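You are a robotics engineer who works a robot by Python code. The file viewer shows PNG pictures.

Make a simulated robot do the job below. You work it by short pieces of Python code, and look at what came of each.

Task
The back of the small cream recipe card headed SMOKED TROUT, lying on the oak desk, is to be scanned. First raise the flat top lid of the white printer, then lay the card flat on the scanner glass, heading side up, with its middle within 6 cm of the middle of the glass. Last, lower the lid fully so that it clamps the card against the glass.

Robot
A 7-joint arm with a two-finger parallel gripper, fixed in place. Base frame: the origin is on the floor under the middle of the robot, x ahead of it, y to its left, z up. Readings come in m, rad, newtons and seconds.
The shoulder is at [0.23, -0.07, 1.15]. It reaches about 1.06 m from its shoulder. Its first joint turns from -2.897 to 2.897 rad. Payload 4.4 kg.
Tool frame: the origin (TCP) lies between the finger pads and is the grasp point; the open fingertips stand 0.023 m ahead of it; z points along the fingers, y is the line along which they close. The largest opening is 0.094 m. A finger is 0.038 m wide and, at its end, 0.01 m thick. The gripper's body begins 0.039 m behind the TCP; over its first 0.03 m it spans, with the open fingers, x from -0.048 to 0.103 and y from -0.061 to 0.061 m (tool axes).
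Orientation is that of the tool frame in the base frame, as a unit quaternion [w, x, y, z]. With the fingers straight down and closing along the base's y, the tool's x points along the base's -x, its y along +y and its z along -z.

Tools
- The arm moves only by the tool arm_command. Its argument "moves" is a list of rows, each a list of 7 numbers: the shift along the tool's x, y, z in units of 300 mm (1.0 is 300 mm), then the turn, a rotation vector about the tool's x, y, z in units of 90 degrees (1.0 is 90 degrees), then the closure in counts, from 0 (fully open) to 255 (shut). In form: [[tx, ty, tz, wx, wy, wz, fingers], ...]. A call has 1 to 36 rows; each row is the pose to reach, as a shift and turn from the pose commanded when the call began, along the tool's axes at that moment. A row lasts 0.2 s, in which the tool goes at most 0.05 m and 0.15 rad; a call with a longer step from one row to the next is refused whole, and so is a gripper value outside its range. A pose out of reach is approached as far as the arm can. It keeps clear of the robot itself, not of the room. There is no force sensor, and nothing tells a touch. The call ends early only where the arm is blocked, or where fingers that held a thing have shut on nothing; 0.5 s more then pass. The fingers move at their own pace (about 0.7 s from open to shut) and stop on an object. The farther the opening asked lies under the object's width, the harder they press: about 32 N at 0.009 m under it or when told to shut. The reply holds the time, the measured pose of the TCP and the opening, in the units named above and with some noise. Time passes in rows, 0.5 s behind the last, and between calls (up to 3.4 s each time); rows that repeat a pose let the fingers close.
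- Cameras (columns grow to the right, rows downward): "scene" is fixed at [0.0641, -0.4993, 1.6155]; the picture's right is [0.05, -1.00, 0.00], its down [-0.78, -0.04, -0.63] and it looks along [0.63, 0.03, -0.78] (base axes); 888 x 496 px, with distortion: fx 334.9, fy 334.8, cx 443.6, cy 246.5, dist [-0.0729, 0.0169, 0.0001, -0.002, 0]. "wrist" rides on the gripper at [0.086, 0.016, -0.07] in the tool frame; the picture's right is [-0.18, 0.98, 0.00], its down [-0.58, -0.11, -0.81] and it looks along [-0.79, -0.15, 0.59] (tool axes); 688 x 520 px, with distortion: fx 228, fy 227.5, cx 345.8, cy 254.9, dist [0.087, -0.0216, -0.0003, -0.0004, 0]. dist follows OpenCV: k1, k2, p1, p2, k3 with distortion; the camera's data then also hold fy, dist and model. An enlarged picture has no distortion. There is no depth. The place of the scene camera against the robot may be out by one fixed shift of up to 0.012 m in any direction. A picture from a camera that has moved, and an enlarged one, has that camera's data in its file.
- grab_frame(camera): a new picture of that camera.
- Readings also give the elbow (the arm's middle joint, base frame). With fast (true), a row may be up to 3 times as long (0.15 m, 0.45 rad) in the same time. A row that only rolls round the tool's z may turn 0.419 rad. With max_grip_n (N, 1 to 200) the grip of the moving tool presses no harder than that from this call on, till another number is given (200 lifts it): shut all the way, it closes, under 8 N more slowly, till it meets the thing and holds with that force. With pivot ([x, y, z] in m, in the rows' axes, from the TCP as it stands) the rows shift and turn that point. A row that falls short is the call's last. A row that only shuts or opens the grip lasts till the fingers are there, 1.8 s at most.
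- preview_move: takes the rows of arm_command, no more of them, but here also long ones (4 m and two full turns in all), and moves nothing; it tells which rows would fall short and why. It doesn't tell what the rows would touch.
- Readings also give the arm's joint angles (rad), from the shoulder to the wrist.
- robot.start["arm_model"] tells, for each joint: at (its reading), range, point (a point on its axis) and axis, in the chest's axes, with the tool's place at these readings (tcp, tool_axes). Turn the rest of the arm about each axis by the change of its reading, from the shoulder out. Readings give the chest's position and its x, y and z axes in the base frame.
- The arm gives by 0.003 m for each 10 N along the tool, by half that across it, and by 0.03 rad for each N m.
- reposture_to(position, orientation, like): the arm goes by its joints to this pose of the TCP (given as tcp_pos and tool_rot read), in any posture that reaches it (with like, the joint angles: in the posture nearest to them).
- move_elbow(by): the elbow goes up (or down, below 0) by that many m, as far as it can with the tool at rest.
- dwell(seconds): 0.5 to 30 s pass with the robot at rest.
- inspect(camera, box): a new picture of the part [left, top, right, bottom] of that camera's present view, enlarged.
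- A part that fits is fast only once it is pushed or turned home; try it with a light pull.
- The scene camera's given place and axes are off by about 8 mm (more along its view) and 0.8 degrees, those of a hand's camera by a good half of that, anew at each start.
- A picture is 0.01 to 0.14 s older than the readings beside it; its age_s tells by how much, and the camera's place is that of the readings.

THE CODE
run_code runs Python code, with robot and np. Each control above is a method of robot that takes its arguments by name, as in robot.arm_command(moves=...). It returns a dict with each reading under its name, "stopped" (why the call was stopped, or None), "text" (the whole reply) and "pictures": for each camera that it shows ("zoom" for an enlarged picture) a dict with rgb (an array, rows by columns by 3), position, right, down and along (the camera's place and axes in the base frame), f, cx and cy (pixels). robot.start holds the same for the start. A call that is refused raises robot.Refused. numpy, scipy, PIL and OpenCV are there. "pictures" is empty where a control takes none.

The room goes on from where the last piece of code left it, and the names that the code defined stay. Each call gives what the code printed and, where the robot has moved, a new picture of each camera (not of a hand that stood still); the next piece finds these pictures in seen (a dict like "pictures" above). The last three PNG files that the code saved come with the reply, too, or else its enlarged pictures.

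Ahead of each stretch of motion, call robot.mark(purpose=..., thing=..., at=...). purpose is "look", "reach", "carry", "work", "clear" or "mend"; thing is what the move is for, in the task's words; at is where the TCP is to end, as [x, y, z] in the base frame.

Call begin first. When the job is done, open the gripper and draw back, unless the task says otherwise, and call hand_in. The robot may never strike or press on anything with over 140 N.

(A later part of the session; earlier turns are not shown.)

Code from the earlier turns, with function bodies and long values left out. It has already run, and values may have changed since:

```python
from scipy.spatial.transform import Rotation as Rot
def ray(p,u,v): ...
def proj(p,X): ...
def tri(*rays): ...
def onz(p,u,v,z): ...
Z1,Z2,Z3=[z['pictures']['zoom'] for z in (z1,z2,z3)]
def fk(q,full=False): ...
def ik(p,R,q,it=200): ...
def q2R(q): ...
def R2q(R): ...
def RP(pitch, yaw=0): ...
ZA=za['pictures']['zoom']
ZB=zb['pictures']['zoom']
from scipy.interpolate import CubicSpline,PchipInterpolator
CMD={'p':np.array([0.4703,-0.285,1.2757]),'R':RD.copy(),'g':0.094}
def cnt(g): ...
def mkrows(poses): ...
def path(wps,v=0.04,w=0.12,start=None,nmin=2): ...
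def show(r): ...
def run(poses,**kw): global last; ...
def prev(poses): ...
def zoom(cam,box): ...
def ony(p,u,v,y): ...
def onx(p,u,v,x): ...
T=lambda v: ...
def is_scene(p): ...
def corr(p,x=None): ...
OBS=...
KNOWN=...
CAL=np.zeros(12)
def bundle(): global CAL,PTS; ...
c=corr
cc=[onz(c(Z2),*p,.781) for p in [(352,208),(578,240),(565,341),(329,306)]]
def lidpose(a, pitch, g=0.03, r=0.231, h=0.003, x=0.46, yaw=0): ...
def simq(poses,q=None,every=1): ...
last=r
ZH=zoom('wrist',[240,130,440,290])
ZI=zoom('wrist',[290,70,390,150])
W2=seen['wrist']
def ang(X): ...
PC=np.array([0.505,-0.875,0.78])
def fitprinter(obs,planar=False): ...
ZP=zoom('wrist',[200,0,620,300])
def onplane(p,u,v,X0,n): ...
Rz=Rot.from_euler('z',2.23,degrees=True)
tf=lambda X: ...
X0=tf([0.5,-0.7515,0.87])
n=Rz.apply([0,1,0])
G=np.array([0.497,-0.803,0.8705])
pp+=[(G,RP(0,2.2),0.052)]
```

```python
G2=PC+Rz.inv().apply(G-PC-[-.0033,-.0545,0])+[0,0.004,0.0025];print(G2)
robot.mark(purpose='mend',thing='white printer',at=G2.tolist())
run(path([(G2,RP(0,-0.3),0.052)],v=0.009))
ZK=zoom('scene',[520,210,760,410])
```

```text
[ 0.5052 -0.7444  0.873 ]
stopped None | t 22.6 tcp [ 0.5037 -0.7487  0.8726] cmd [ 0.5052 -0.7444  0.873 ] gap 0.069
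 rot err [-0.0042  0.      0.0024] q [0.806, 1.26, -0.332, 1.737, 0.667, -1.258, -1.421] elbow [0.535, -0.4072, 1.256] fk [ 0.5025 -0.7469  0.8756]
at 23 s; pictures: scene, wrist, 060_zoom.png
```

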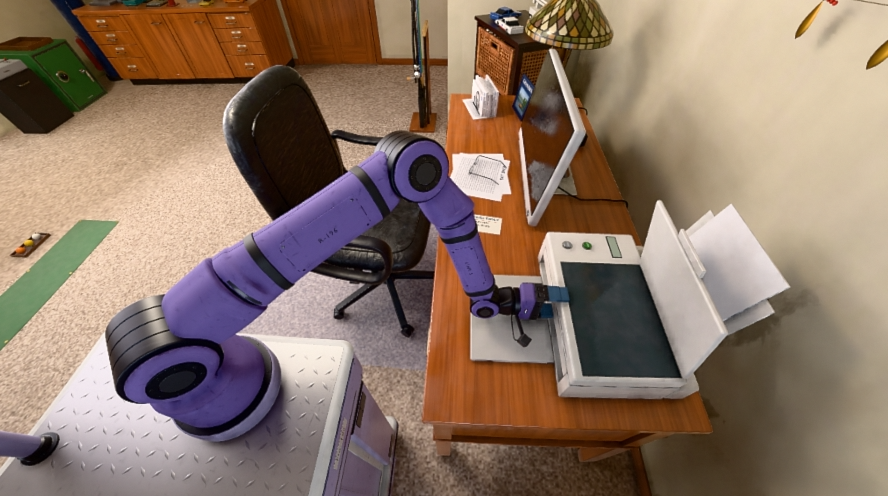

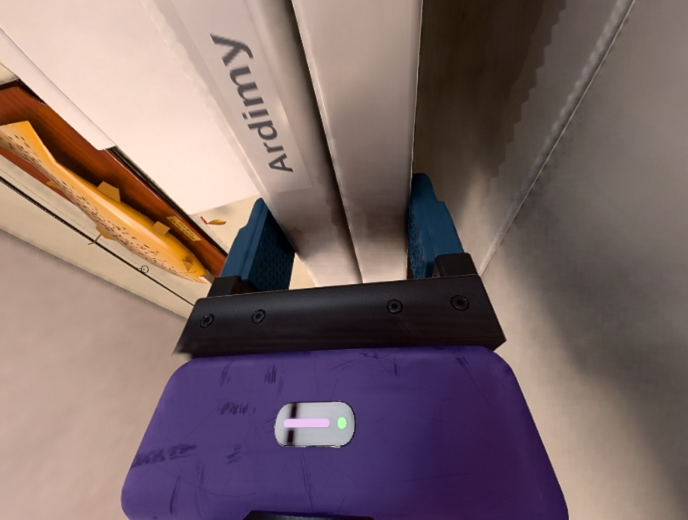

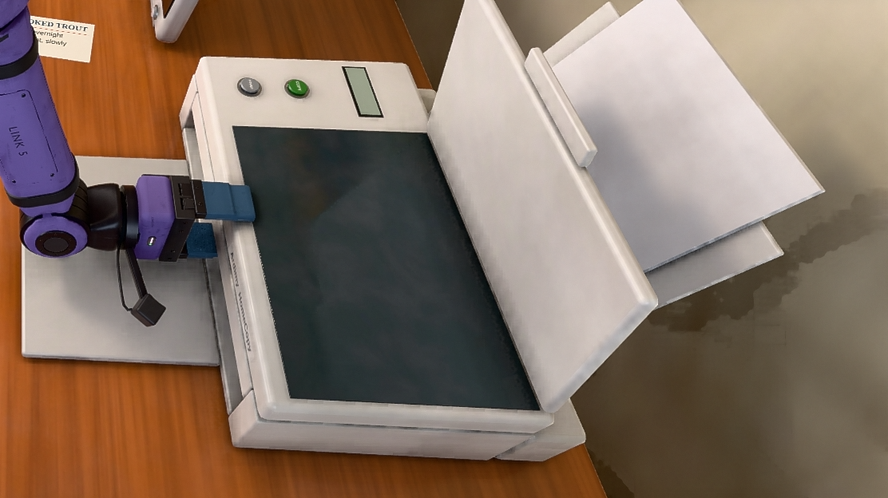

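```python
xp=fitprinter([('gFF',ZK,233,127),('gNF',ZK,290,398),('gNB',ZK,539,410),('gFB',ZK,427,133),('green',ZK,297,87),('grey',ZK,249,86),('trayN',ZK,22,355),('trayIn',ZK,185,161),('lcd1',ZK,342,66),('lcd2',ZK,384,117),('botNF',ZK,233,446)])
CC=np.mean(cc,0);print(CC)
hov=np.array([CC[0],CC[1],0.835])
pp=[(CMD['p']+[-.001,-0.003,0],RP(0),0.075),(CMD['p']+[-.001,-0.002,0],RP(0),0.088)]
pp+=path([([0.506,-0.705,0.876],RP(2),0.088),([0.66,-0.60,0.915],RP(45,4),0.045),(hov,RP(90,-8.6),0.014)],start=pp[-1])
simq(pp);prev(pp)
for p,R,g in pp[:7]:print(p+R@[0,g/2,.023],p+R@[0,-g/2,.023],g)
```

```text
shift [-0.0003 -0.0011 -0.0008] rot deg [-0.2353  0.192   0.1498] res [-1.   0.   0.2  0.5  0.4 -0.5 -0.1  0.1 -0.2 -0.2 -0.2  0.   0.3 -0.2
  0.4 -0.7  0.7  0.6 -0.1  0.4 -0.3 -0. ]
[ 0.854  -0.5795  0.781 ]
0 [ 0.5042 -0.7474  0.873 ] [ 0.81  1.26 -0.33  1.73  0.66 -1.25 -1.42] 0.0 [ 0.54 -0.41  1.25]
1 [ 0.5042 -0.7464  0.873 ] [ 0.81  1.26 -0.33  1.74  0.66 -1.25 -1.42] 0.0 [ 0.54 -0.41  1.25]
2 [ 0.5044 -0.7337  0.8737] [ 0.79  1.25 -0.32  1.77  0.67 -1.27 -1.41] 0.0 [ 0.54 -0.4   1.26]
3 [ 0.5057 -0.7084  0.8756] [ 0.77  1.23 -0.31  1.84  0.68 -1.28 -1.4 ] 0.0 [ 0.54 -0.39  1.27]
4 [ 0.5186 -0.6744  0.8829] [ 0.74  1.16 -0.28  1.93  0.68 -1.23 -1.42] 0.0 [ 0.55 -0.38  1.3 ]
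5 [ 0.5404 -0.6524  0.8909] [ 0.72  1.09 -0.25  1.97  0.69 -1.12 -1.46] 0.0 [ 0.55 -0.36  1.33]
6 [ 0.564  -0.6363  0.8982] [ 0.7   1.03 -0.22  1.99  0.71 -0.99 -1.52] 0.0 [ 0.55 -0.35  1.36]
7 [ 0.5887 -0.6235  0.9047] [ 0.69  0.98 -0.19  1.98  0.76 -0.86 -1.6 ] 0.0 [ 0.54 -0.34  1.38]
8 [ 0.6139 -0.6131  0.9101] [ 0.67  0.94 -0.18  1.95  0.83 -0.71 -1.69] 0.0 [ 0.54 -0.32  1.39]
9 [ 0.6395 -0.6049  0.9138] [ 0.64  0.92 -0.18  1.91  0.95 -0.55 -1.8 ] 0.0 [ 0.54 -0.31  1.4 ]
10 [ 0.6653 -0.599   0.9149] [ 0.59  0.92 -0.23  1.84  1.16 -0.38 -1.98] 0.0 [ 0.55 -0.3   1.4 ]
11 [ 0.6915 -0.5942  0.9122] [ 0.51  0.94 -0.31  1.77  1.63 -0.22 -2.39] 0.0 [ 0.57 -0.28  1.39]
12 [ 0.7181 -0.59    0.9059] [ 0.68  0.94 -0.06  1.67  1.97 -0.35 -2.8 ] 0.0 [ 0.54 -0.33  1.39]
13 [ 0.745  -0.5863  0.8965] [ 0.82  0.98  0.15  1.57  2.12 -0.49 -3.  ] 0.0 [ 0.52 -0.36  1.37]
14 [ 0.772  -0.5834  0.8843] [ 1.04  1.12  0.55  1.45  1.96 -0.76 -3.  ] 0.0 [ 0.47 -0.43  1.32]
15 [ 0.7992 -0.5812  0.8698] [ 1.21  1.37  1.    1.32  1.71 -1.09 -3.  ] 0.0026 [ 0.43 -0.49  1.22]
16 [ 0.8265 -0.5799  0.8533] [ 1.21  1.58  1.28  1.16  1.58 -1.29 -3.  ] 0.0217 [ 0.43 -0.49  1.14]
17 [ 0.8448 -0.5795  0.8413] [ 1.17  1.65  1.37  1.04  1.57 -1.35 -3.  ] 0.0367 [ 0.45 -0.48  1.11]
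18 [ 0.854  -0.5795  0.835 ] [ 1.14  1.68  1.41  0.97  1.57 -1.37 -3.  ] 0.0449 [ 0.46 -0.47  1.09]
would fall short: row 17, 18, 19 (row 17: joint 7 at its end (1 is at the shoulder); short by 0.025 m and 0.087 rad; another posture of the arm reaches the last pose)
[ 0.5042 -0.7704  0.8355] [ 0.5042 -0.7704  0.9105] 0.075
[ 0.5042 -0.7694  0.829 ] [ 0.5042 -0.7694  0.917 ] 0.088
[ 0.5044 -0.7564  0.8296] [ 0.5044 -0.757   0.9176] 0.088
[ 0.5057 -0.7301  0.8309] [ 0.5057 -0.7327  0.9189] 0.088
[ 0.5186 -0.6919  0.838 ] [ 0.5189 -0.7025  0.922 ] 0.08469349733391307
[ 0.5404 -0.6655  0.8475] [ 0.5412 -0.684   0.9234] 0.07811476828359598
[ 0.564  -0.6456  0.857 ] [ 0.5654 -0.6701  0.9236] 0.07092143652296941
at 23 s; pictures: scene, wrist
```

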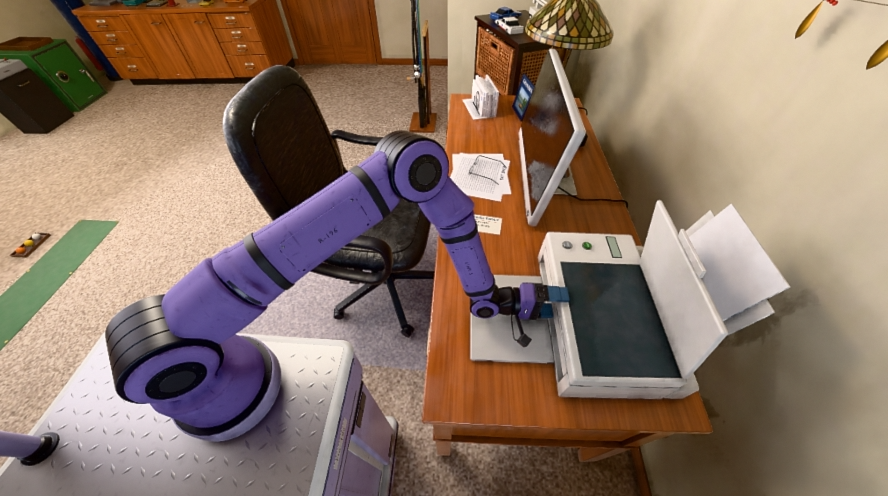

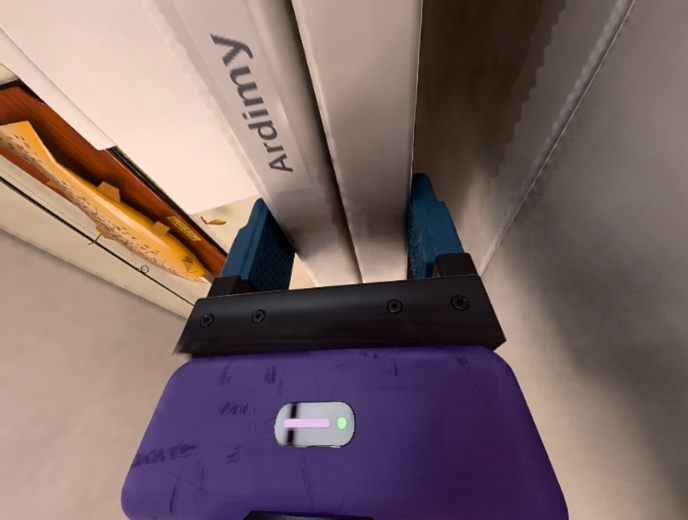

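```python
def jpath(wps,start=None,v=0.04,w=0.125,qs=None):
    st=start or (CMD['p'],CMD['R'],CMD['g'])
    Q=[ik(np.array(st[0]),st[1],last['joint angles'] if qs is None else qs)[0]];Gs=[st[2]]
    for a in wps:
        q,e=ik(np.array(a[0]),a[1],a[3] if len(a)>3 else Q[-1]);assert e<1e-3,(a,e);Q.append(q);Gs.append(a[2])
    Q=np.array(Q);W=[st]+list(wps)
    d=[max(np.linalg.norm(np.array(W[i+1][0])-W[i][0])/v,Rot.from_matrix(W[i+1][1]@W[i][1].T).magnitude()/w) for i in range(len(wps))]
    s=np.r_[0,np.cumsum(d)];fQ=PchipInterpolator(s,Q);fG=PchipInterpolator(s,Gs)
    ss=np.linspace(0,s[-1],300);F=[fk(q) for q in fQ(ss)]
    dd=[max(np.linalg.norm(F[i+1][0]-F[i][0])/v,Rot.from_matrix(F[i+1][1]@F[i][1].T).magnitude()/w)+1e-9 for i in range(len(F)-1)]
    L=np.r_[0,np.cumsum(dd)];n=int(np.ceil(L[-1]+2))
    sp=np.minimum(1,np.minimum(np.arange(1,n+1),np.arange(n,0,-1))/3.)
    u=np.interp(np.cumsum(sp)/sp.sum()*L[-1],L,ss)
    out=[(fk(fQ(x))[0],Rot.from_matrix(fk(fQ(x))[1]).as_matrix(),float(fG(x))) for x in u]
    out[-1]=(np.array(wps[-1][0],float),wps[-1][1],wps[-1][2]);return out
hov=np.array([CC[0],CC[1],0.835])
p0=[(CMD['p']+[-.001,-0.003,0],RP(0),0.075),(CMD['p']+[-.001,-0.002,0],RP(0),0.088)]
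pp=p0+jpath([([0.506,-0.705,0.876],RP(2),0.088),([0.82,-0.585,0.875],RP(78,0),0.014,[0.7,1.15,-0.15,1.2,0.25,0.45,-0.85]),(hov,RP(90,-8.6),0.014,[0.7,1.3,-0.1,0.95,0.15,0.9,-0.6])],start=p0[-1])
simq(pp);prev(pp)
for p,R,g in pp:print(p+R@[0,g/2,.023],R[:,2],round(g,3))
```

```text
0 [ 0.5042 -0.7474  0.873 ] [ 0.81  1.26 -0.33  1.73  0.66 -1.25 -1.42] 0.0 [ 0.54 -0.41  1.25]
1 [ 0.5042 -0.7464  0.873 ] [ 0.81  1.26 -0.33  1.74  0.66 -1.25 -1.42] 0.0 [ 0.54 -0.41  1.25]
2 [ 0.5033 -0.7336  0.8735] [ 0.8   1.25 -0.32  1.77  0.67 -1.26 -1.42] 0.0 [ 0.54 -0.4   1.26]
3 [ 0.503  -0.7081  0.8748] [ 0.77  1.23 -0.31  1.84  0.68 -1.28 -1.4 ] 0.0 [ 0.54 -0.4   1.27]
4 [ 0.5391 -0.6992  0.8784] [ 0.76  1.2  -0.28  1.84  0.65 -1.24 -1.38] 0.0 [ 0.55 -0.39  1.28]
5 [ 0.5737 -0.6952  0.8704] [ 0.76  1.18 -0.23  1.81  0.61 -1.15 -1.37] 0.0 [ 0.55 -0.38  1.29]
6 [ 0.6042 -0.6905  0.8602] [ 0.76  1.16 -0.19  1.78  0.58 -1.03 -1.37] 0.0 [ 0.55 -0.38  1.3 ]
7 [ 0.6325 -0.6841  0.8497] [ 0.77  1.15 -0.15  1.75  0.55 -0.91 -1.37] 0.0 [ 0.54 -0.38  1.3 ]
8 [ 0.6593 -0.6757  0.8398] [ 0.77  1.15 -0.12  1.71  0.54 -0.78 -1.39] 0.0 [ 0.54 -0.38  1.31]
9 [ 0.6844 -0.6654  0.8311] [ 0.77  1.14 -0.09  1.68  0.56 -0.65 -1.41] 0.0 [ 0.54 -0.38  1.31]
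10 [ 0.7079 -0.6534  0.8243] [ 0.76  1.14 -0.08  1.64  0.6  -0.5  -1.45] 0.0 [ 0.55 -0.38  1.31]
11 [ 0.7295 -0.64    0.82  ] [ 0.72  1.13 -0.1   1.59  0.69 -0.33 -1.51] 0.0 [ 0.56 -0.36  1.31]
12 [ 0.7491 -0.6258  0.8189] [ 0.63  1.14 -0.21  1.54  0.82 -0.13 -1.56] 0.0 [ 0.58 -0.34  1.31]
13 [ 0.7671 -0.6116  0.8222] [ 0.48  1.18 -0.41  1.48  0.94  0.13 -1.53] 0.0 [ 0.62 -0.29  1.29]
14 [ 0.784  -0.5982  0.8313] [ 0.37  1.23 -0.59  1.42  0.93  0.39 -1.4 ] 0.0 [ 0.64 -0.25  1.28]
15 [ 0.802  -0.5876  0.8498] [ 0.31  1.26 -0.7   1.33  0.87  0.62 -1.25] 0.0 [ 0.65 -0.23  1.26]
16 [ 0.8248 -0.5849  0.8788] [ 0.29  1.28 -0.77  1.21  0.81  0.82 -1.1 ] 0.0 [ 0.66 -0.23  1.25]
17 [ 0.8428 -0.5801  0.8582] [ 0.33  1.34 -0.75  1.08  0.82  0.94 -1.  ] 0.0 [ 0.66 -0.25  1.23]
18 [ 0.8507 -0.5788  0.8414] [ 0.37  1.38 -0.73  1.01  0.84  1.   -0.95] 0.0 [ 0.65 -0.26  1.21]
19 [ 0.854  -0.5795  0.835 ] [ 0.39  1.4  -0.72  0.97  0.86  1.03 -0.92] 0.0 [ 0.65 -0.27  1.2 ]
every row is in reach
[ 0.5042 -0.7704  0.8355] [ 0. -1. -0.] 0.075
[ 0.5042 -0.7694  0.829 ] [ 0. -1. -0.] 0.088
[ 0.5031 -0.7562  0.8293] [-0.0026 -0.9999 -0.0097] 0.088
[ 0.5027 -0.7296  0.83  ] [-0.0041 -0.9994 -0.0337] 0.088
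[ 0.5423 -0.7189  0.8343] [ 0.0486 -0.9962 -0.0729] 0.085
[ 0.5798 -0.7108  0.8276] [ 0.1032 -0.9807 -0.1661] 0.08
[ 0.6119 -0.702   0.8191] [ 0.1509 -0.952  -0.2663] 0.073
[ 0.6411 -0.6918  0.8107] [ 0.192  -0.9099 -0.3678] 0.067
[ 0.6681 -0.6802  0.803 ] [ 0.2252 -0.8547 -0.4678] 0.061
[ 0.6929 -0.6673  0.7966] [ 0.2481 -0.7874 -0.5643] 0.054
[ 0.7157 -0.6533  0.7921] [ 0.2584 -0.7095 -0.6556] 0.048
[ 0.7363 -0.6385  0.79  ] [ 0.2538 -0.6232 -0.7397] 0.041
[ 0.7548 -0.6236  0.7908] [ 0.2322 -0.5314 -0.8147] 0.034
[ 0.7714 -0.6092  0.7957] [ 0.1923 -0.4374 -0.8785] 0.028
[ 0.7868 -0.596   0.8061] [ 0.1336 -0.3451 -0.929 ] 0.022
[ 0.8031 -0.5858  0.8255] [ 0.0577 -0.2593 -0.9641] 0.016
[ 0.8247 -0.5826  0.8549] [-0.0083 -0.1955 -0.9807] 0.014
[ 0.843  -0.5753  0.8346] [-0.0159 -0.0956 -0.9953] 0.014
[ 0.8514 -0.5725  0.8182] [-0.0067 -0.0304 -0.9995] 0.014
[ 0.8551 -0.5725  0.812 ] [ 0.  0. -1.] 0.014
at 23 s; pictures: scene, wrist
```

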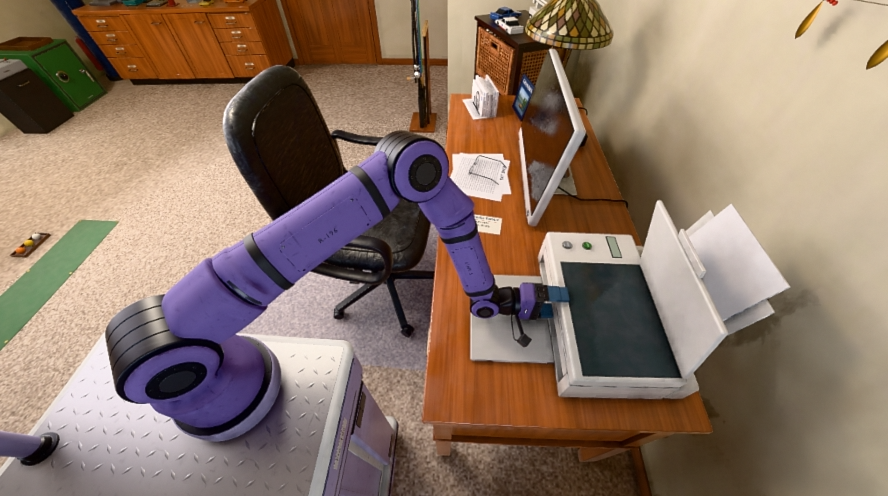

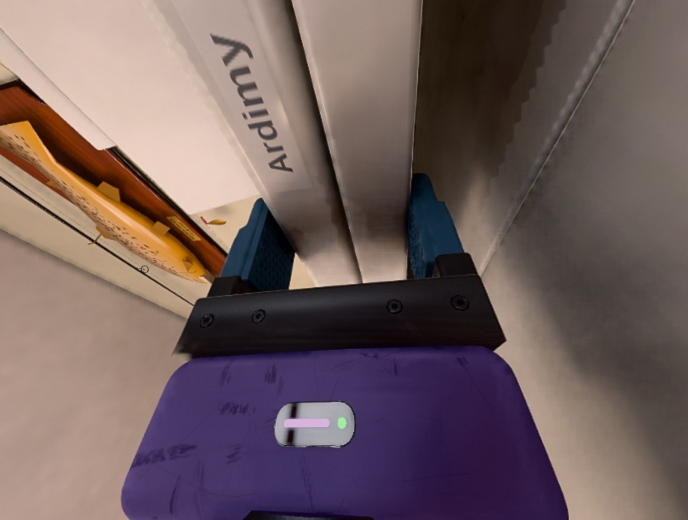

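```python
for yw in (18,24):
    pp=p0+path([([0.506,-0.705,0.876],RP(2),0.088),([0.68,-0.60,0.905],RP(52,yw),0.04),(hov,RP(90,-8.6),0.014)],start=p0[-1])
    simq(pp,every=2);prev(pp)
```

```text
0 [ 0.5042 -0.7474  0.873 ] [ 0.81  1.26 -0.33  1.73  0.66 -1.25 -1.42] 0.0 [ 0.54 -0.41  1.25]
2 [ 0.5044 -0.7331  0.8738] [ 0.79  1.25 -0.32  1.77  0.67 -1.27 -1.41] 0.0 [ 0.54 -0.4   1.26]
4 [ 0.5196 -0.6739  0.8818] [ 0.74  1.16 -0.28  1.93  0.65 -1.22 -1.42] 0.0 [ 0.55 -0.38  1.3 ]
6 [ 0.5606 -0.6411  0.8913] [ 0.71  1.04 -0.24  2.    0.58 -1.   -1.49] 0.0 [ 0.54 -0.35  1.35]
8 [ 0.6064 -0.6205  0.8989] [ 0.7   0.96 -0.2   1.98  0.54 -0.73 -1.58] 0.0 [ 0.54 -0.34  1.39]
10 [ 0.6566 -0.6053  0.9042] [ 0.66  0.92 -0.2   1.89  0.6  -0.39 -1.68] 0.0 [ 0.54 -0.32  1.4 ]
12 [ 0.7115 -0.5939  0.9018] [ 0.49  0.97 -0.39  1.72  0.81  0.04 -1.73] 0.0 [ 0.58 -0.27  1.38]
14 [ 0.7641 -0.5856  0.8847] [ 0.33  1.12 -0.63  1.51  0.87  0.46 -1.49] 0.0 [ 0.63 -0.24  1.32]
16 [ 0.811  -0.581   0.8609] [ 0.33  1.26 -0.7   1.27  0.85  0.77 -1.2 ] 0.0 [ 0.65 -0.24  1.26]
18 [ 0.8471 -0.5795  0.8394] [ 0.37  1.37 -0.71  1.03  0.85  0.99 -0.97] 0.0 [ 0.65 -0.26  1.21]
19 [ 0.854  -0.5795  0.835 ] [ 0.39  1.39 -0.71  0.97  0.85  1.03 -0.92] 0.0 [ 0.65 -0.27  1.2 ]
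every row is in reach
0 [ 0.5042 -0.7474  0.873 ] [ 0.81  1.26 -0.33  1.73  0.66 -1.25 -1.42] 0.0 [ 0.54 -0.41  1.25]
2 [ 0.5044 -0.7338  0.8738] [ 0.79  1.25 -0.32  1.77  0.67 -1.27 -1.41] 0.0 [ 0.54 -0.4   1.26]
4 [ 0.5172 -0.6769  0.8811] [ 0.74  1.16 -0.29  1.93  0.65 -1.23 -1.41] 0.0 [ 0.55 -0.38  1.3 ]
6 [ 0.5531 -0.6453  0.8898] [ 0.71  1.06 -0.26  2.    0.55 -1.05 -1.47] 0.0 [ 0.55 -0.36  1.34]
8 [ 0.5931 -0.6254  0.8969] [ 0.71  0.98 -0.22  2.    0.45 -0.82 -1.53] 0.0 [ 0.54 -0.34  1.38]
10 [ 0.637  -0.6104  0.9025] [ 0.71  0.92 -0.18  1.94  0.4  -0.53 -1.58] 0.0 [ 0.53 -0.33  1.4 ]
12 [ 0.6869 -0.5986  0.9048] [ 0.66  0.91 -0.2   1.82  0.46 -0.19 -1.63] 0.0 [ 0.54 -0.32  1.4 ]
14 [ 0.7376 -0.5895  0.8952] [ 0.52  0.99 -0.35  1.64  0.6   0.18 -1.56] 0.0 [ 0.58 -0.29  1.37]
16 [ 0.7815 -0.5836  0.8772] [ 0.42  1.11 -0.49  1.44  0.65  0.49 -1.34] 0.0 [ 0.62 -0.27  1.33]
18 [ 0.8197 -0.5804  0.8564] [ 0.41  1.23 -0.55  1.22  0.67  0.74 -1.11] 0.0 [ 0.64 -0.27  1.27]
20 [ 0.8485 -0.5795  0.8386] [ 0.43  1.33 -0.57  1.02  0.69  0.94 -0.9 ] 0.0 [ 0.64 -0.28  1.23]
21 [ 0.854  -0.5795  0.835 ] [ 0.44  1.36 -0.57  0.97  0.69  0.98 -0.86] 0.0 [ 0.64 -0.29  1.22]
every row is in reach
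at 23 s; pictures: scene, wrist
```

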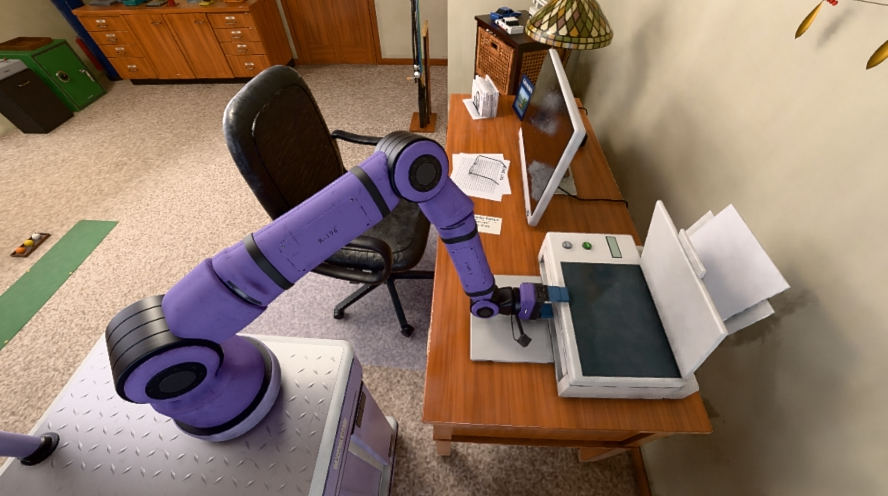

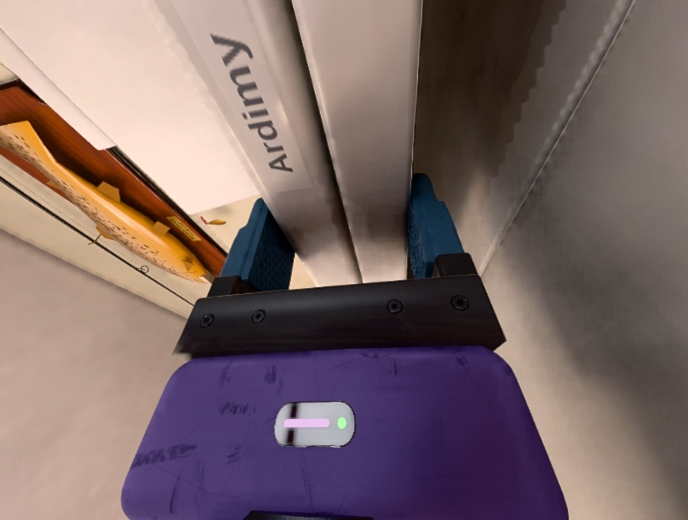

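```python
robot.mark(purpose='clear',thing='white printer',at=p0[-1][0].tolist())
run(p0)
robot.mark(purpose='reach',thing='recipe card',at=[CC[0],CC[1],0.803])
run(pp[2:])
ZQ=zoom('wrist',[170,40,500,300]);ZR=zoom('scene',[430,150,550,250])
```

```text
stopped None | t 23.3 tcp [ 0.5056 -0.7447  0.8729] cmd [ 0.5042 -0.7464  0.873 ] gap 0.0879
 rot err [ 0.0028  0.0028 -0.0028] q [0.805, 1.255, -0.33, 1.744, 0.665, -1.251, -1.422] elbow [0.5358, -0.4041, 1.2561] fk [ 0.5028 -0.745   0.8756]
stopped None | t 27.7 tcp [ 0.854  -0.5797  0.8361] cmd [ 0.854  -0.5795  0.835 ] gap 0.0144
 rot err [ 0.0021  0.0018 -0.0001] q [0.452, 1.339, -0.534, 0.983, 0.648, 0.969, -0.843] elbow [0.6336, -0.2909, 1.2234] fk [ 0.853  -0.5773  0.8377]
at 28 s; pictures: scene, wrist, 071_zoom.png, 072_zoom.png
```

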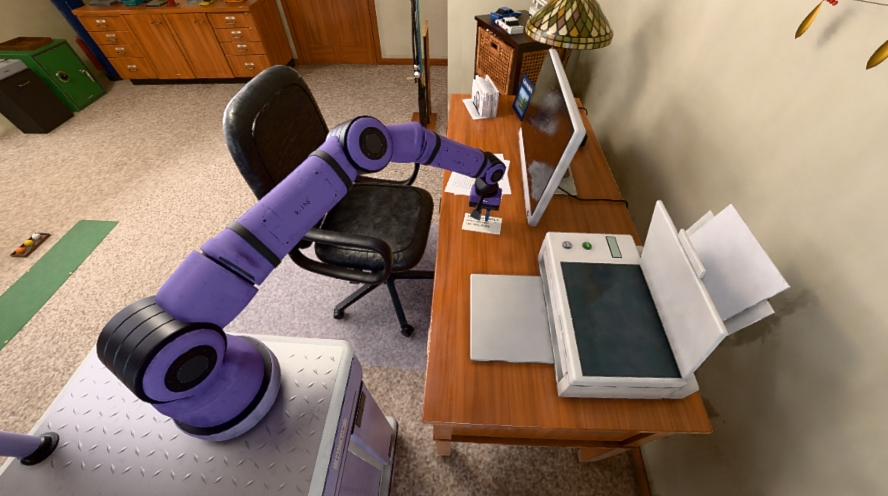

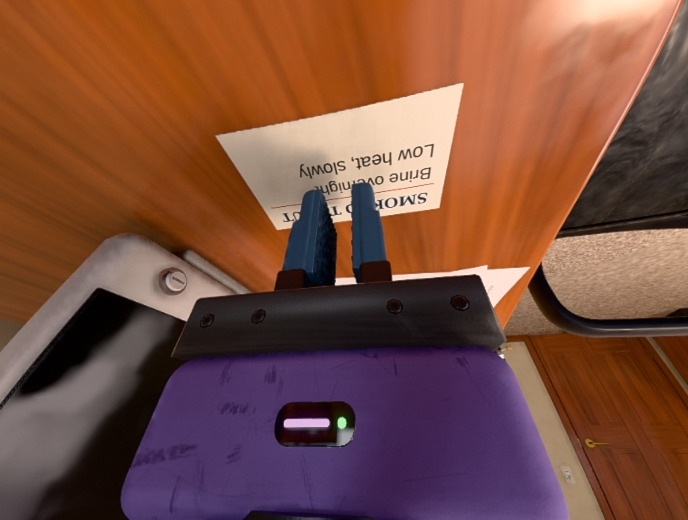

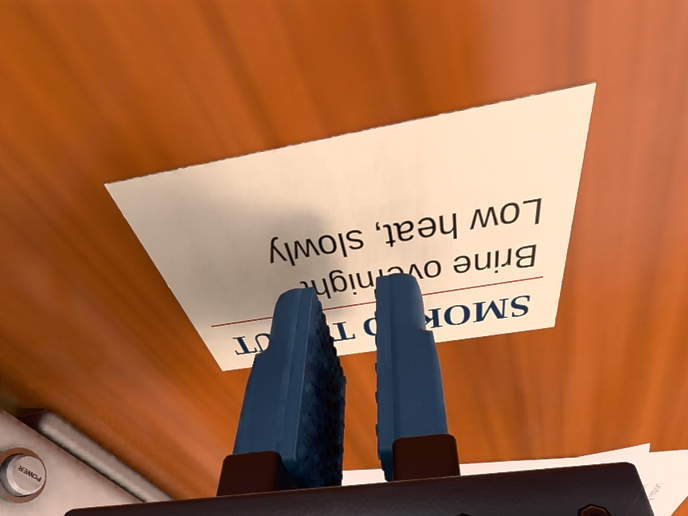

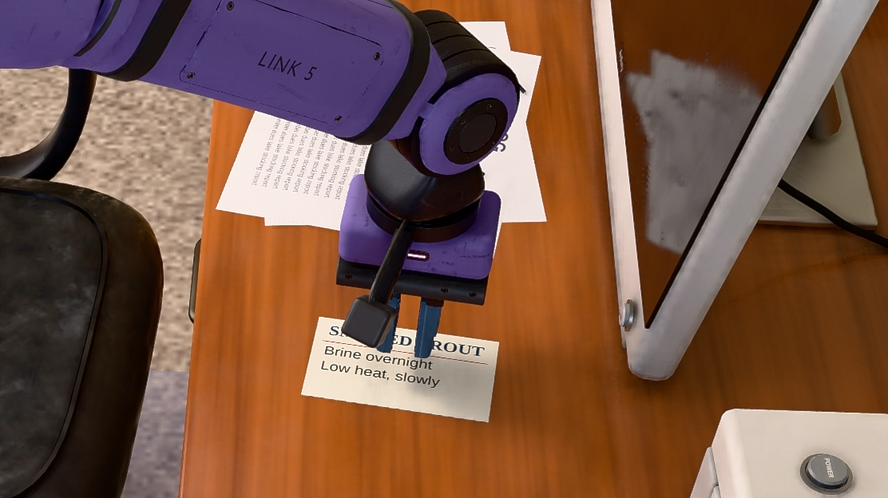

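```python
W4=seen['wrist']
OBS['cTL'].append((ZQ,554,326));OBS['cBL'].append((ZQ,596,83));OBS['cBR'].append((ZQ,104,184));OBS['cTR']=[(Z2,578,240),(ZQ,222,371)]
OBS['tabN'].append((ZI,237,388));OBS['tabF'].append((ZH,405,441));OBS['A'].append((ZH,592,221));OBS['paperF'].append((ZH,105,105))
OBS['pap1']=[(Z2,222,73),(W4,530,267)]
OBS['green'].append((W2,496,256));OBS['grey'].append((W2,533,287))
KNOWN+=[(ZR,429,357,T([.019,-.0172,.023])),(ZR,415,356,T([.019,-.0072,.023])),(ZR,393,353,T([.019,.0072,.023]))]
CAL_old=CAL.copy()
bundle()
cc=[PTS[k] for k in ('cTL','cTR','cBR','cBL')];print([np.linalg.norm(cc[i]-cc[i-1]) for i in range(4)],np.mean(cc,0))
zc=np.mean(cc,0)[2]
for p in [(688,8),(557,234)]: print('edge',onz(c(W4),*p,zc))
for p in [(214,0),(171,497)]: print('desk edge',onz(c(Z2),*p,zc))
print('far arm front',tri(ray(c(ZA),620,172),ray(c(ZB),160,360),ray(c(W4),560,318)))
```

```text
green [ 0.6685 -0.8566  0.9041] [ 0.4  1.4  0.2 -0.  -0.2  0.3]
grey [ 0.6691 -0.8017  0.9041] [ 0.2  0.5  0.1  0.1 -0.   0.1]
tray [ 0.639  -0.5409  0.7905] [ 0.2 -0.4  0.1 -0.3]
lcd1 [ 0.7053 -0.9176  0.904 ] [ 0.  -0.1  0.  -0.1]
lcd2 [ 0.6304 -0.9439  0.9043] [ 0.  -0.1  0.  -0.1]
cTL [ 0.8971 -0.5205  0.784 ] [-0.2 -0.1 -0.  -0.2 -0.   0.1]
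cBL [ 0.8238 -0.5091  0.7827] [-0.3 -0.3 -0.1 -0.3 -0.   0. ]
cBR [ 0.8053 -0.6354  0.7816] [-0.1 -0.2  0.1 -0.4 -0.1  0.1]
tabN [ 0.4094 -0.7371  0.9205] [-0.7 -0.4  0.3  0.5 -0.4 -0.3  0.4 -0.5]
tabF [ 0.5086 -0.7396  0.9211] [ 0.1  0.7 -1.   0.2 -0.1  0.1  0.4  0.1]
A [ 0.4611 -0.7506  0.8823] [ 0.5  0.2  0.1 -0.2 -0.6 -0.2]
lidFF [ 0.6128 -0.7619  0.9186] [ 0.3  0.9 -0.5  0.1  0.4  0.2]
paperF [ 0.6156 -1.0955  1.1263] [ 0.9  0.1 -0.6 -0.9 -0.8 -1.1]
paperN [ 0.4027 -1.1009  1.1263] [-0.1  0.4  0.1  0.9]
trayIn [ 0.6402 -0.7487  0.7886] [-0.   0.1 -0.   0. ]
cTR [ 0.8808 -0.6466  0.7817] [ 0.1 -0.4 -0.  -0.1]
pap1 [ 1.008  -0.4413  0.7824] [-0.1  0.1 -0.   0. ]
known [ 0.8 -0.9]
known [ 0.1 -0.1]
known [ 0.5 -0.7]
known [0.1 0.1]
known [ 0.1 -0.4]
known [ 0.  -0.4]
known [-0.   0.7]
known [-0.4  0.3]
known [-0.1  0.3]
CAL [ 0.002  -0.0027  0.0071  0.0052 -0.0099  0.005   0.0029  0.0011 -0.0075
 -0.0029 -0.0055 -0.006 ]
[np.float64(0.07413888507588892), np.float64(0.1271262661825225), np.float64(0.07632587526541915), np.float64(0.12762919387858687)] [ 0.8518 -0.5779  0.7825]
edge [ 0.8264 -0.4316  0.7825]
edge [ 0.9594 -0.4346  0.7825]
desk edge [ 1.0749 -0.4328  0.7825]
desk edge [ 0.6904 -0.4335  0.7825]
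far arm front (array([ 1.3981, -0.2782,  0.7104]), [0.0061, 0.0004, 0.0058])
at 28 s; pictures: none, as the robot has not moved
```

```python
for zz in (0.72,0.75,0.78):
    print(zz,[onz(c(ZA),*a,zz)[:2] for a in [(340,323),(400,347),(480,358),(540,365),(568,385)]])
CC=np.mean(cc,0)
pr=np.array([CC[0],CC[1]-0.004,0.8025])
robot.mark(purpose='reach',thing='recipe card',at=pr.tolist())
run(path([(pr,RP(90,-8.6),0.014)],v=0.011))
ZQ=zoom('wrist',[270,140,410,240])
```

```text
0.72 [array([0.9067, 0.1672]), array([0.8545, 0.0407]), array([ 0.836 , -0.1051]), array([ 0.8252, -0.211 ]), array([ 0.784 , -0.2656])]
0.75 [array([0.8786, 0.1447]), array([0.8281, 0.0225]), array([ 0.8102, -0.1184]), array([ 0.7998, -0.2208]), array([ 0.76  , -0.2735])]
0.78 [array([0.8505, 0.1222]), array([0.8018, 0.0043]), array([ 0.7845, -0.1317]), array([ 0.7744, -0.2305]), array([ 0.736 , -0.2814])]
stopped None | t 28.9 tcp [ 0.8516 -0.5813  0.8081] cmd [ 0.8518 -0.5819  0.8025] gap 0.0142
 rot err [ 0.004  -0.0003 -0.0001] q [0.468, 1.382, -0.52, 0.953, 0.649, 0.942, -0.843] elbow [0.6366, -0.2978, 1.2043] fk [ 0.8511 -0.5815  0.8104]
at 29 s; pictures: scene, wrist, 075_zoom.png
```

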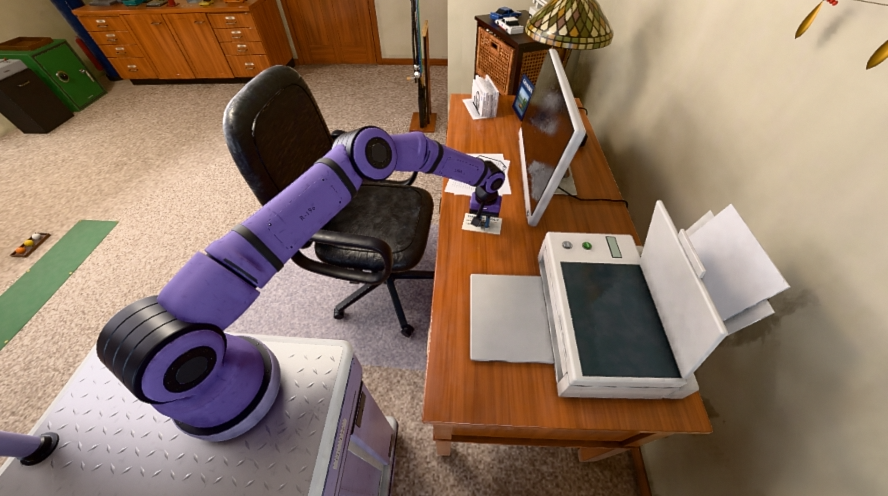

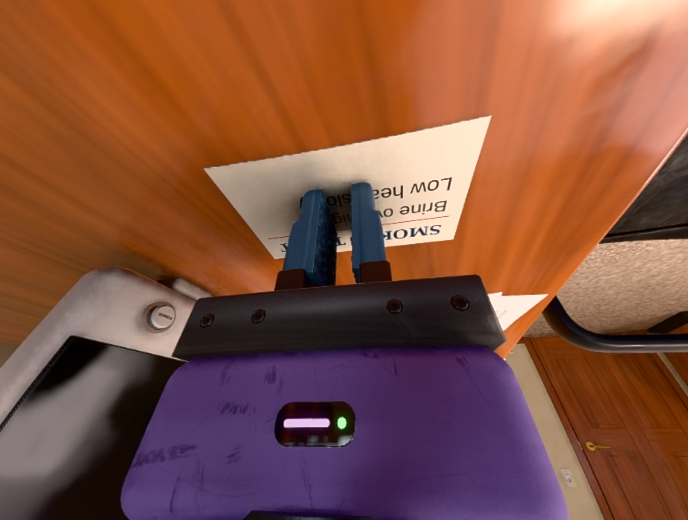

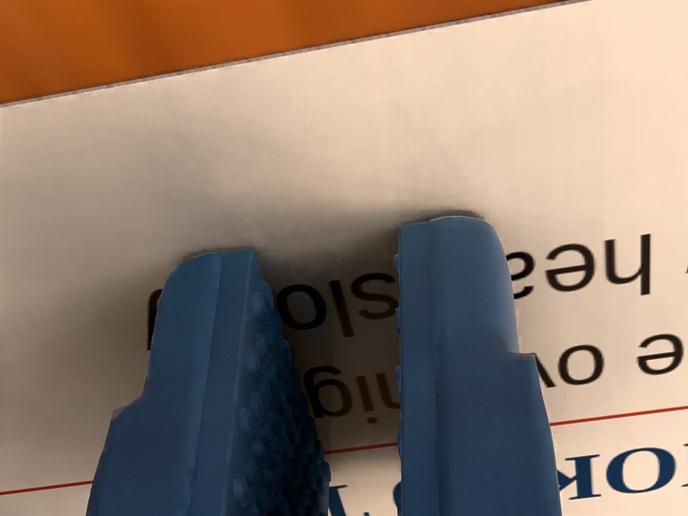

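```python
sl=np.array([0.872,-0.4635,0.8055])
robot.mark(purpose='work',thing='recipe card',at=sl.tolist())
st=(np.array([pr[0],pr[1]+0.002,0.8055]),CMD['R'],0.014)
run([st]+path([(sl,RP(90,-3),0.014)],v=0.016,start=st))
ZQ=zoom('wrist',[170,40,530,300]);ZR=zoom('scene',[390,160,510,250])
```

```text
stopped None | t 31.6 tcp [ 0.8719 -0.462   0.8071] cmd [ 0.872  -0.4635  0.8055] gap 0.0149
 rot err [-0.0059  0.0022  0.0004] q [0.279, 1.278, -0.499, 1.225, 0.684, 0.799, -0.901] elbow [0.6651, -0.2142, 1.248] fk [ 0.8711 -0.4624  0.8099]
at 32 s; pictures: scene, wrist, 078_zoom.png, 079_zoom.png
```

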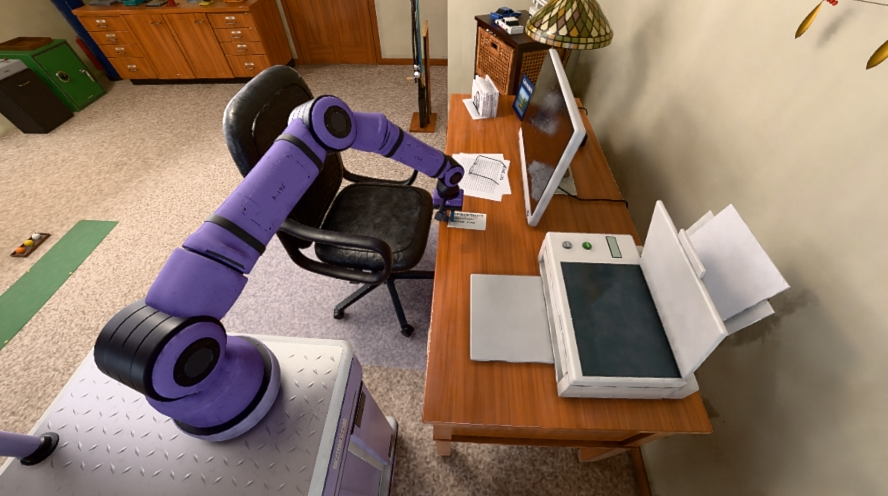

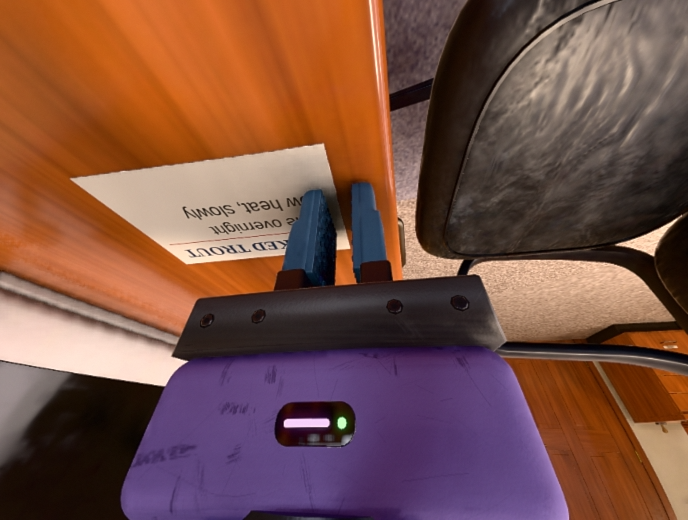

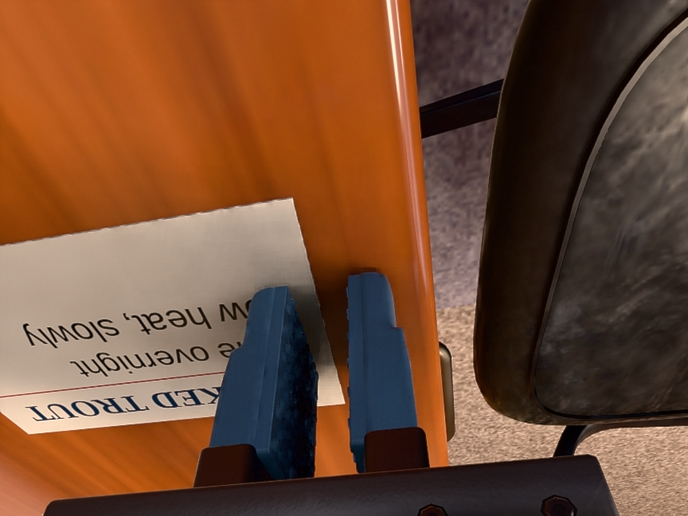

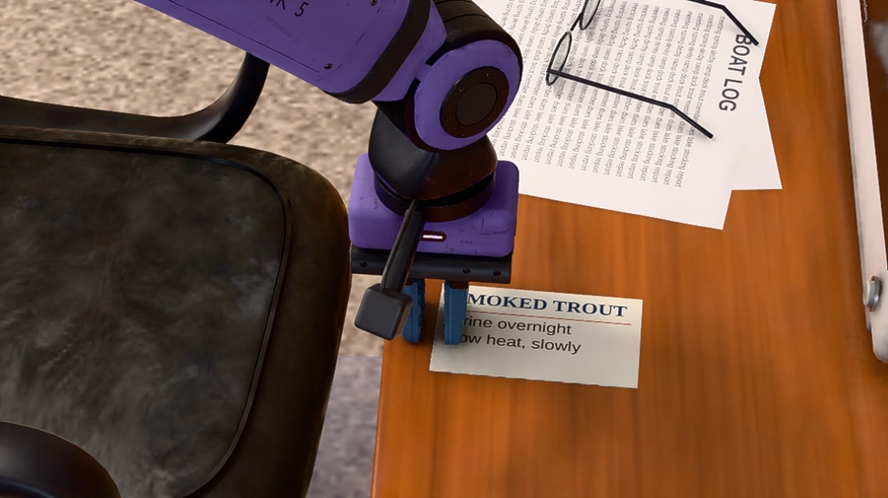

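```python
W5=seen['wrist'];ZC_=0.7835
k=[onz(c(ZQ),292,198,ZC_),onz(c(ZQ),343,403,ZC_),onz(c(ZQ),29,434,ZC_),onz(c(W5),70,179,ZC_)];print(np.array(k),np.mean(k,0),[np.linalg.norm(k[i]-k[i-1]) for i in range(4)])
k2=[onz(c(ZR),*p,ZC_) for p in [(429,371),(638,388),(643,299)]];print(np.array(k2))
for p in [(410,0),(428,220),(447,450)]:print(onz(c(ZQ),*p,0.78))
ZS=zoom('wrist',[290,165,400,235])
```

```text
[[ 0.8318 -0.4613  0.7835]
 [ 0.9076 -0.467   0.7835]
 [ 0.9001 -0.5943  0.7835]
 [ 0.8237 -0.5892  0.7835]] [ 0.8658 -0.528   0.7835] [np.float64(0.12809250205402636), np.float64(0.07597311339674058), np.float64(0.12751933098282217), np.float64(0.07657225434234832)]
[[ 0.8295 -0.4615  0.7835]
 [ 0.8215 -0.5885  0.7835]
 [ 0.8973 -0.5933  0.7835]]
[ 0.8052 -0.4318  0.78  ]
[ 0.8462 -0.4319  0.78  ]
[ 0.9534 -0.4322  0.78  ]
at 32 s; pictures: 081_zoom.png
```

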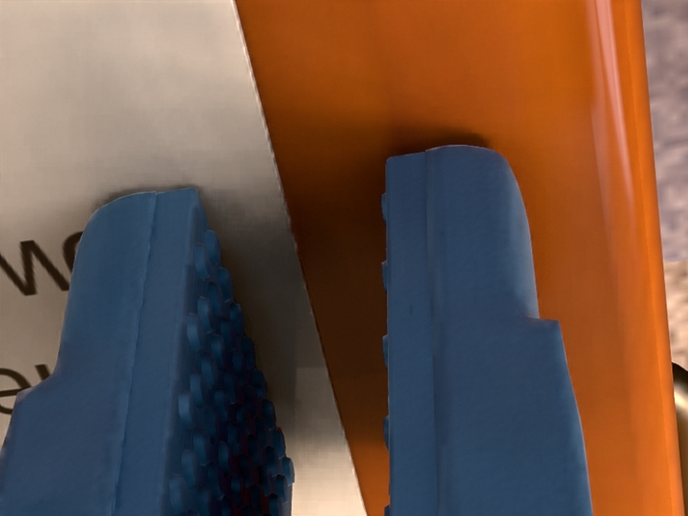

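```python
def padpose(edge,pitch,yaw=-3.8,g=0.094):
    R=RP(pitch,yaw);return np.array(edge)-R@[0,-g/2,0.0225],R,g
robot.mark(purpose='mend',thing='recipe card',at=padpose([0.866,-0.511,0.783],72)[0].tolist())
pp=[(np.array([0.872,-0.4635,0.812]),RP(90,-3),0.014),(np.array([0.871,-0.463,0.816]),RP(89,-3.2),0.04),(np.array([0.870,-0.462,0.817]),RP(87,-3.5),0.07),(np.array([0.8695,-0.461,0.817]),RP(84,-3.8),0.094),padpose([0.866,-0.510,0.801],80)]
print([p[0] for p in pp])
run(pp)
```

```text
[array([ 0.872 , -0.4635,  0.812 ]), array([ 0.871, -0.463,  0.816]), array([ 0.87 , -0.462,  0.817]), array([ 0.8695, -0.461 ,  0.817 ]), array([ 0.8693, -0.4599,  0.815 ])]
stopped None | t 33.1 tcp [ 0.8693 -0.4583  0.8144] cmd [ 0.8693 -0.4599  0.815 ] gap 0.094
 rot err [0.0023 0.0001 0.0001] q [0.182, 1.267, -0.583, 1.306, 0.651, 0.674, -0.82] elbow [0.6727, -0.1768, 1.2539] fk [ 0.8679 -0.459   0.8179]
at 33 s; pictures: scene, wrist
```

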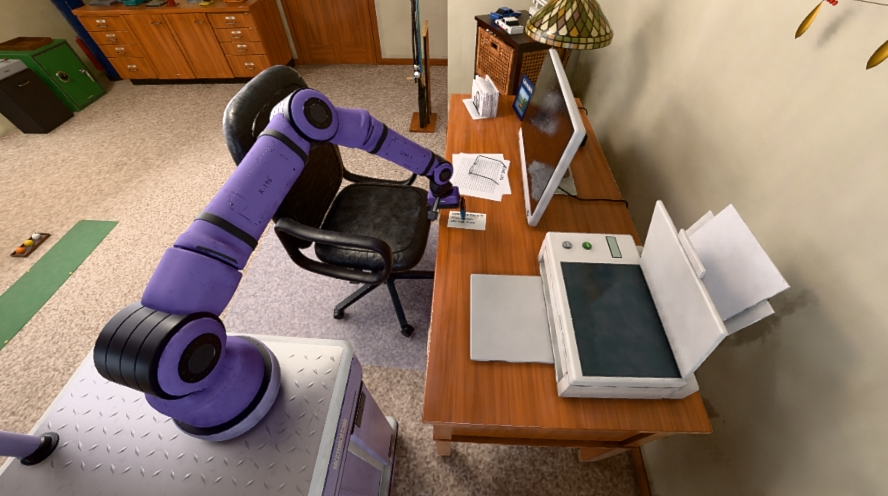

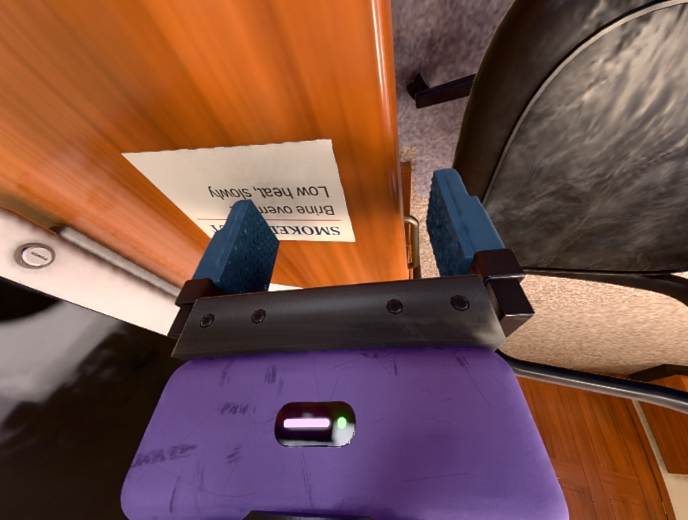

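```python
robot.mark(purpose='work',thing='recipe card',at=padpose([0.870,-0.449,0.783],72)[0].tolist())
pp=[padpose([0.866,-0.511,0.795],77),padpose([0.866,-0.512,0.788],74),padpose([0.866,-0.512,0.7842],72.3),padpose([0.866,-0.5115,0.7827],72)]
pp+=[padpose([0.866+d*0.066,-0.5115+d,0.7827],72) for d in (0.003,0.009,0.016,0.023,0.028)]
run(pp)
ZQ=zoom('wrist',[100,90,480,300])
```

```text
stopped None | t 35.2 tcp [ 0.8716 -0.4322  0.7901] cmd [ 0.8713 -0.432   0.7896] gap 0.094
 rot err [-0.0053 -0.0006 -0.0024] q [0.061, 1.319, -0.653, 1.361, 0.628, 0.552, -0.707] elbow [0.685, -0.1238, 1.2335] fk [ 0.8701 -0.4314  0.7941]
at 35 s; pictures: scene, wrist, 085_zoom.png
```

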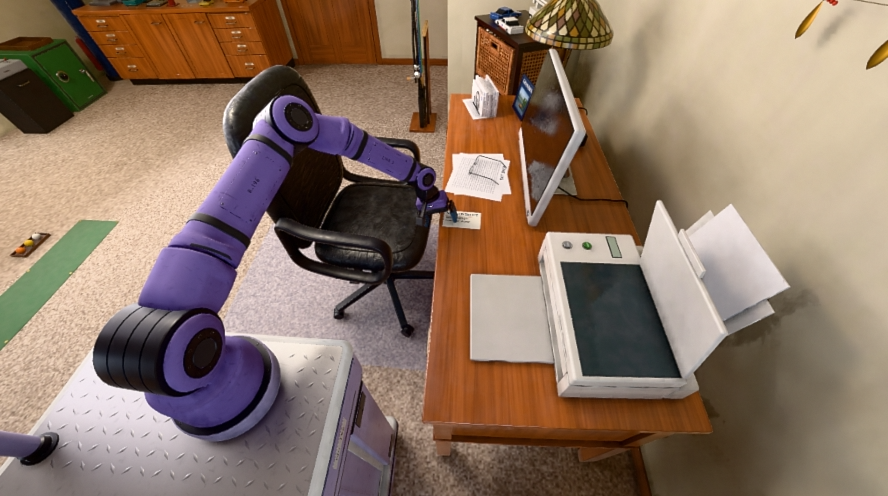

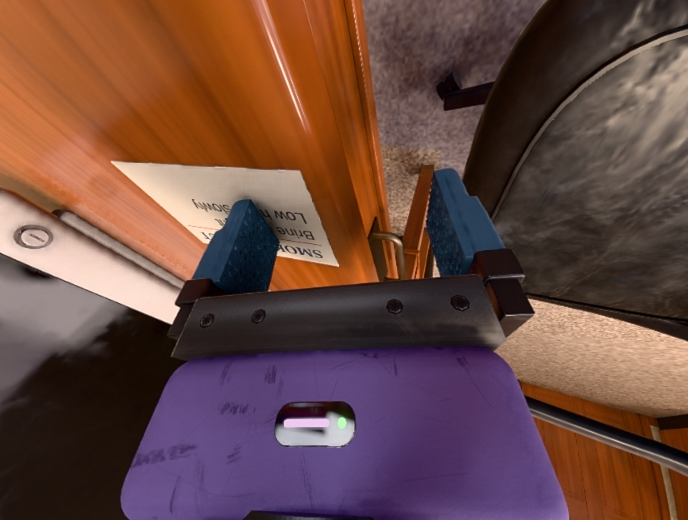

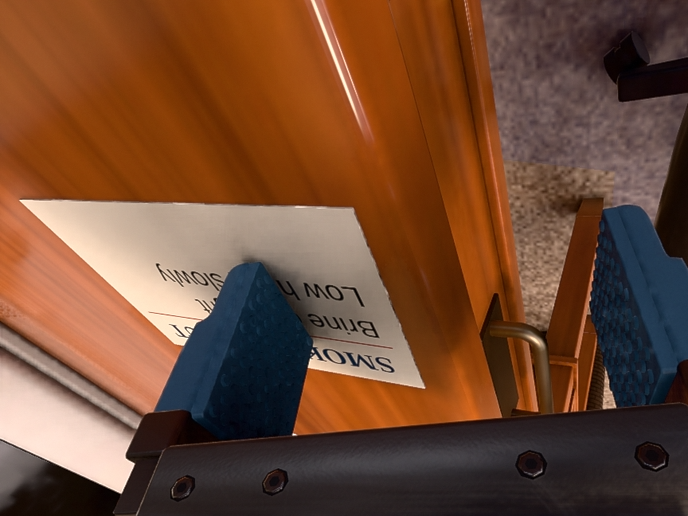

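```python
k=[onz(c(ZQ),*p,ZC_) for p in [(354,208),(425,388),(19,200)]];print(np.array(k),[np.linalg.norm(k[0]-k[1]),np.linalg.norm(k[0]-k[2])])
ZR=zoom('scene',[410,180,500,245]);ZS=zoom('wrist',[205,165,315,250])
```

```text
[[ 0.8314 -0.4422  0.7835]
 [ 0.9053 -0.4469  0.7835]
 [ 0.8251 -0.5682  0.7835]] [np.float64(0.07410256400360218), np.float64(0.1261884213898671)]
at 35 s; pictures: 087_zoom.png, 088_zoom.png
```

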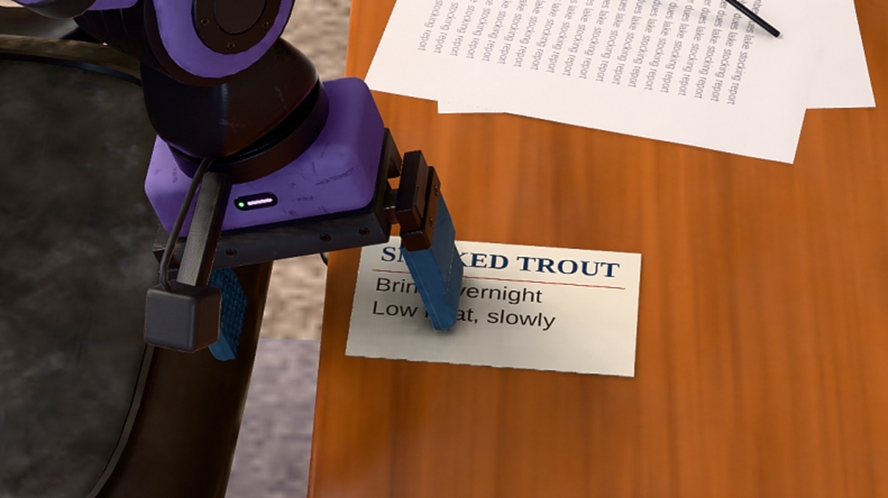

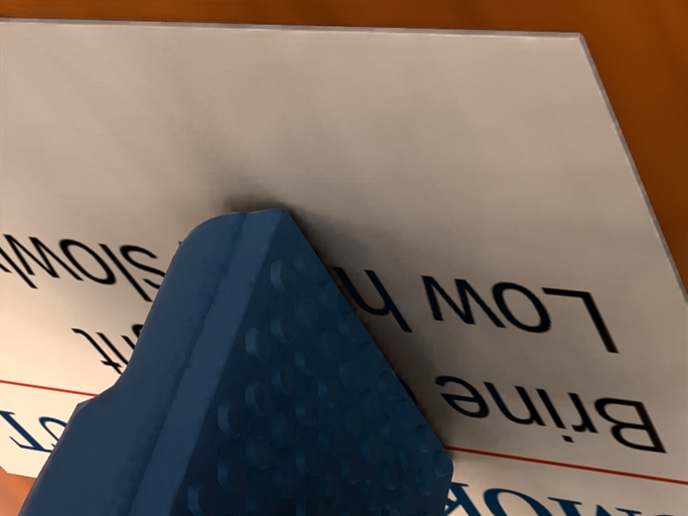

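```python
robot.mark(purpose='work',thing='recipe card',at=padpose([0.870,-0.4425,0.783],72)[0].tolist())
run([padpose([0.8678+d*0.05,-0.4835+d,0.7827],72) for d in (0.008,0.022,0.035,0.041)])
ZQ=zoom('wrist',[100,90,480,300]);ZR=zoom('scene',[400,180,490,245])
```

```text
stopped None | t 36.3 tcp [ 0.8734 -0.389   0.791 ] cmd [ 0.8733 -0.391   0.7896] gap 0.094
 rot err [-0.0073 -0.0005 -0.0024] q [-0.016, 1.307, -0.663, 1.417, 0.654, 0.539, -0.682] elbow [0.6871, -0.088, 1.2385] fk [ 0.8733 -0.3888  0.7939]
at 36 s; pictures: scene, wrist, 090_zoom.png, 091_zoom.png
```

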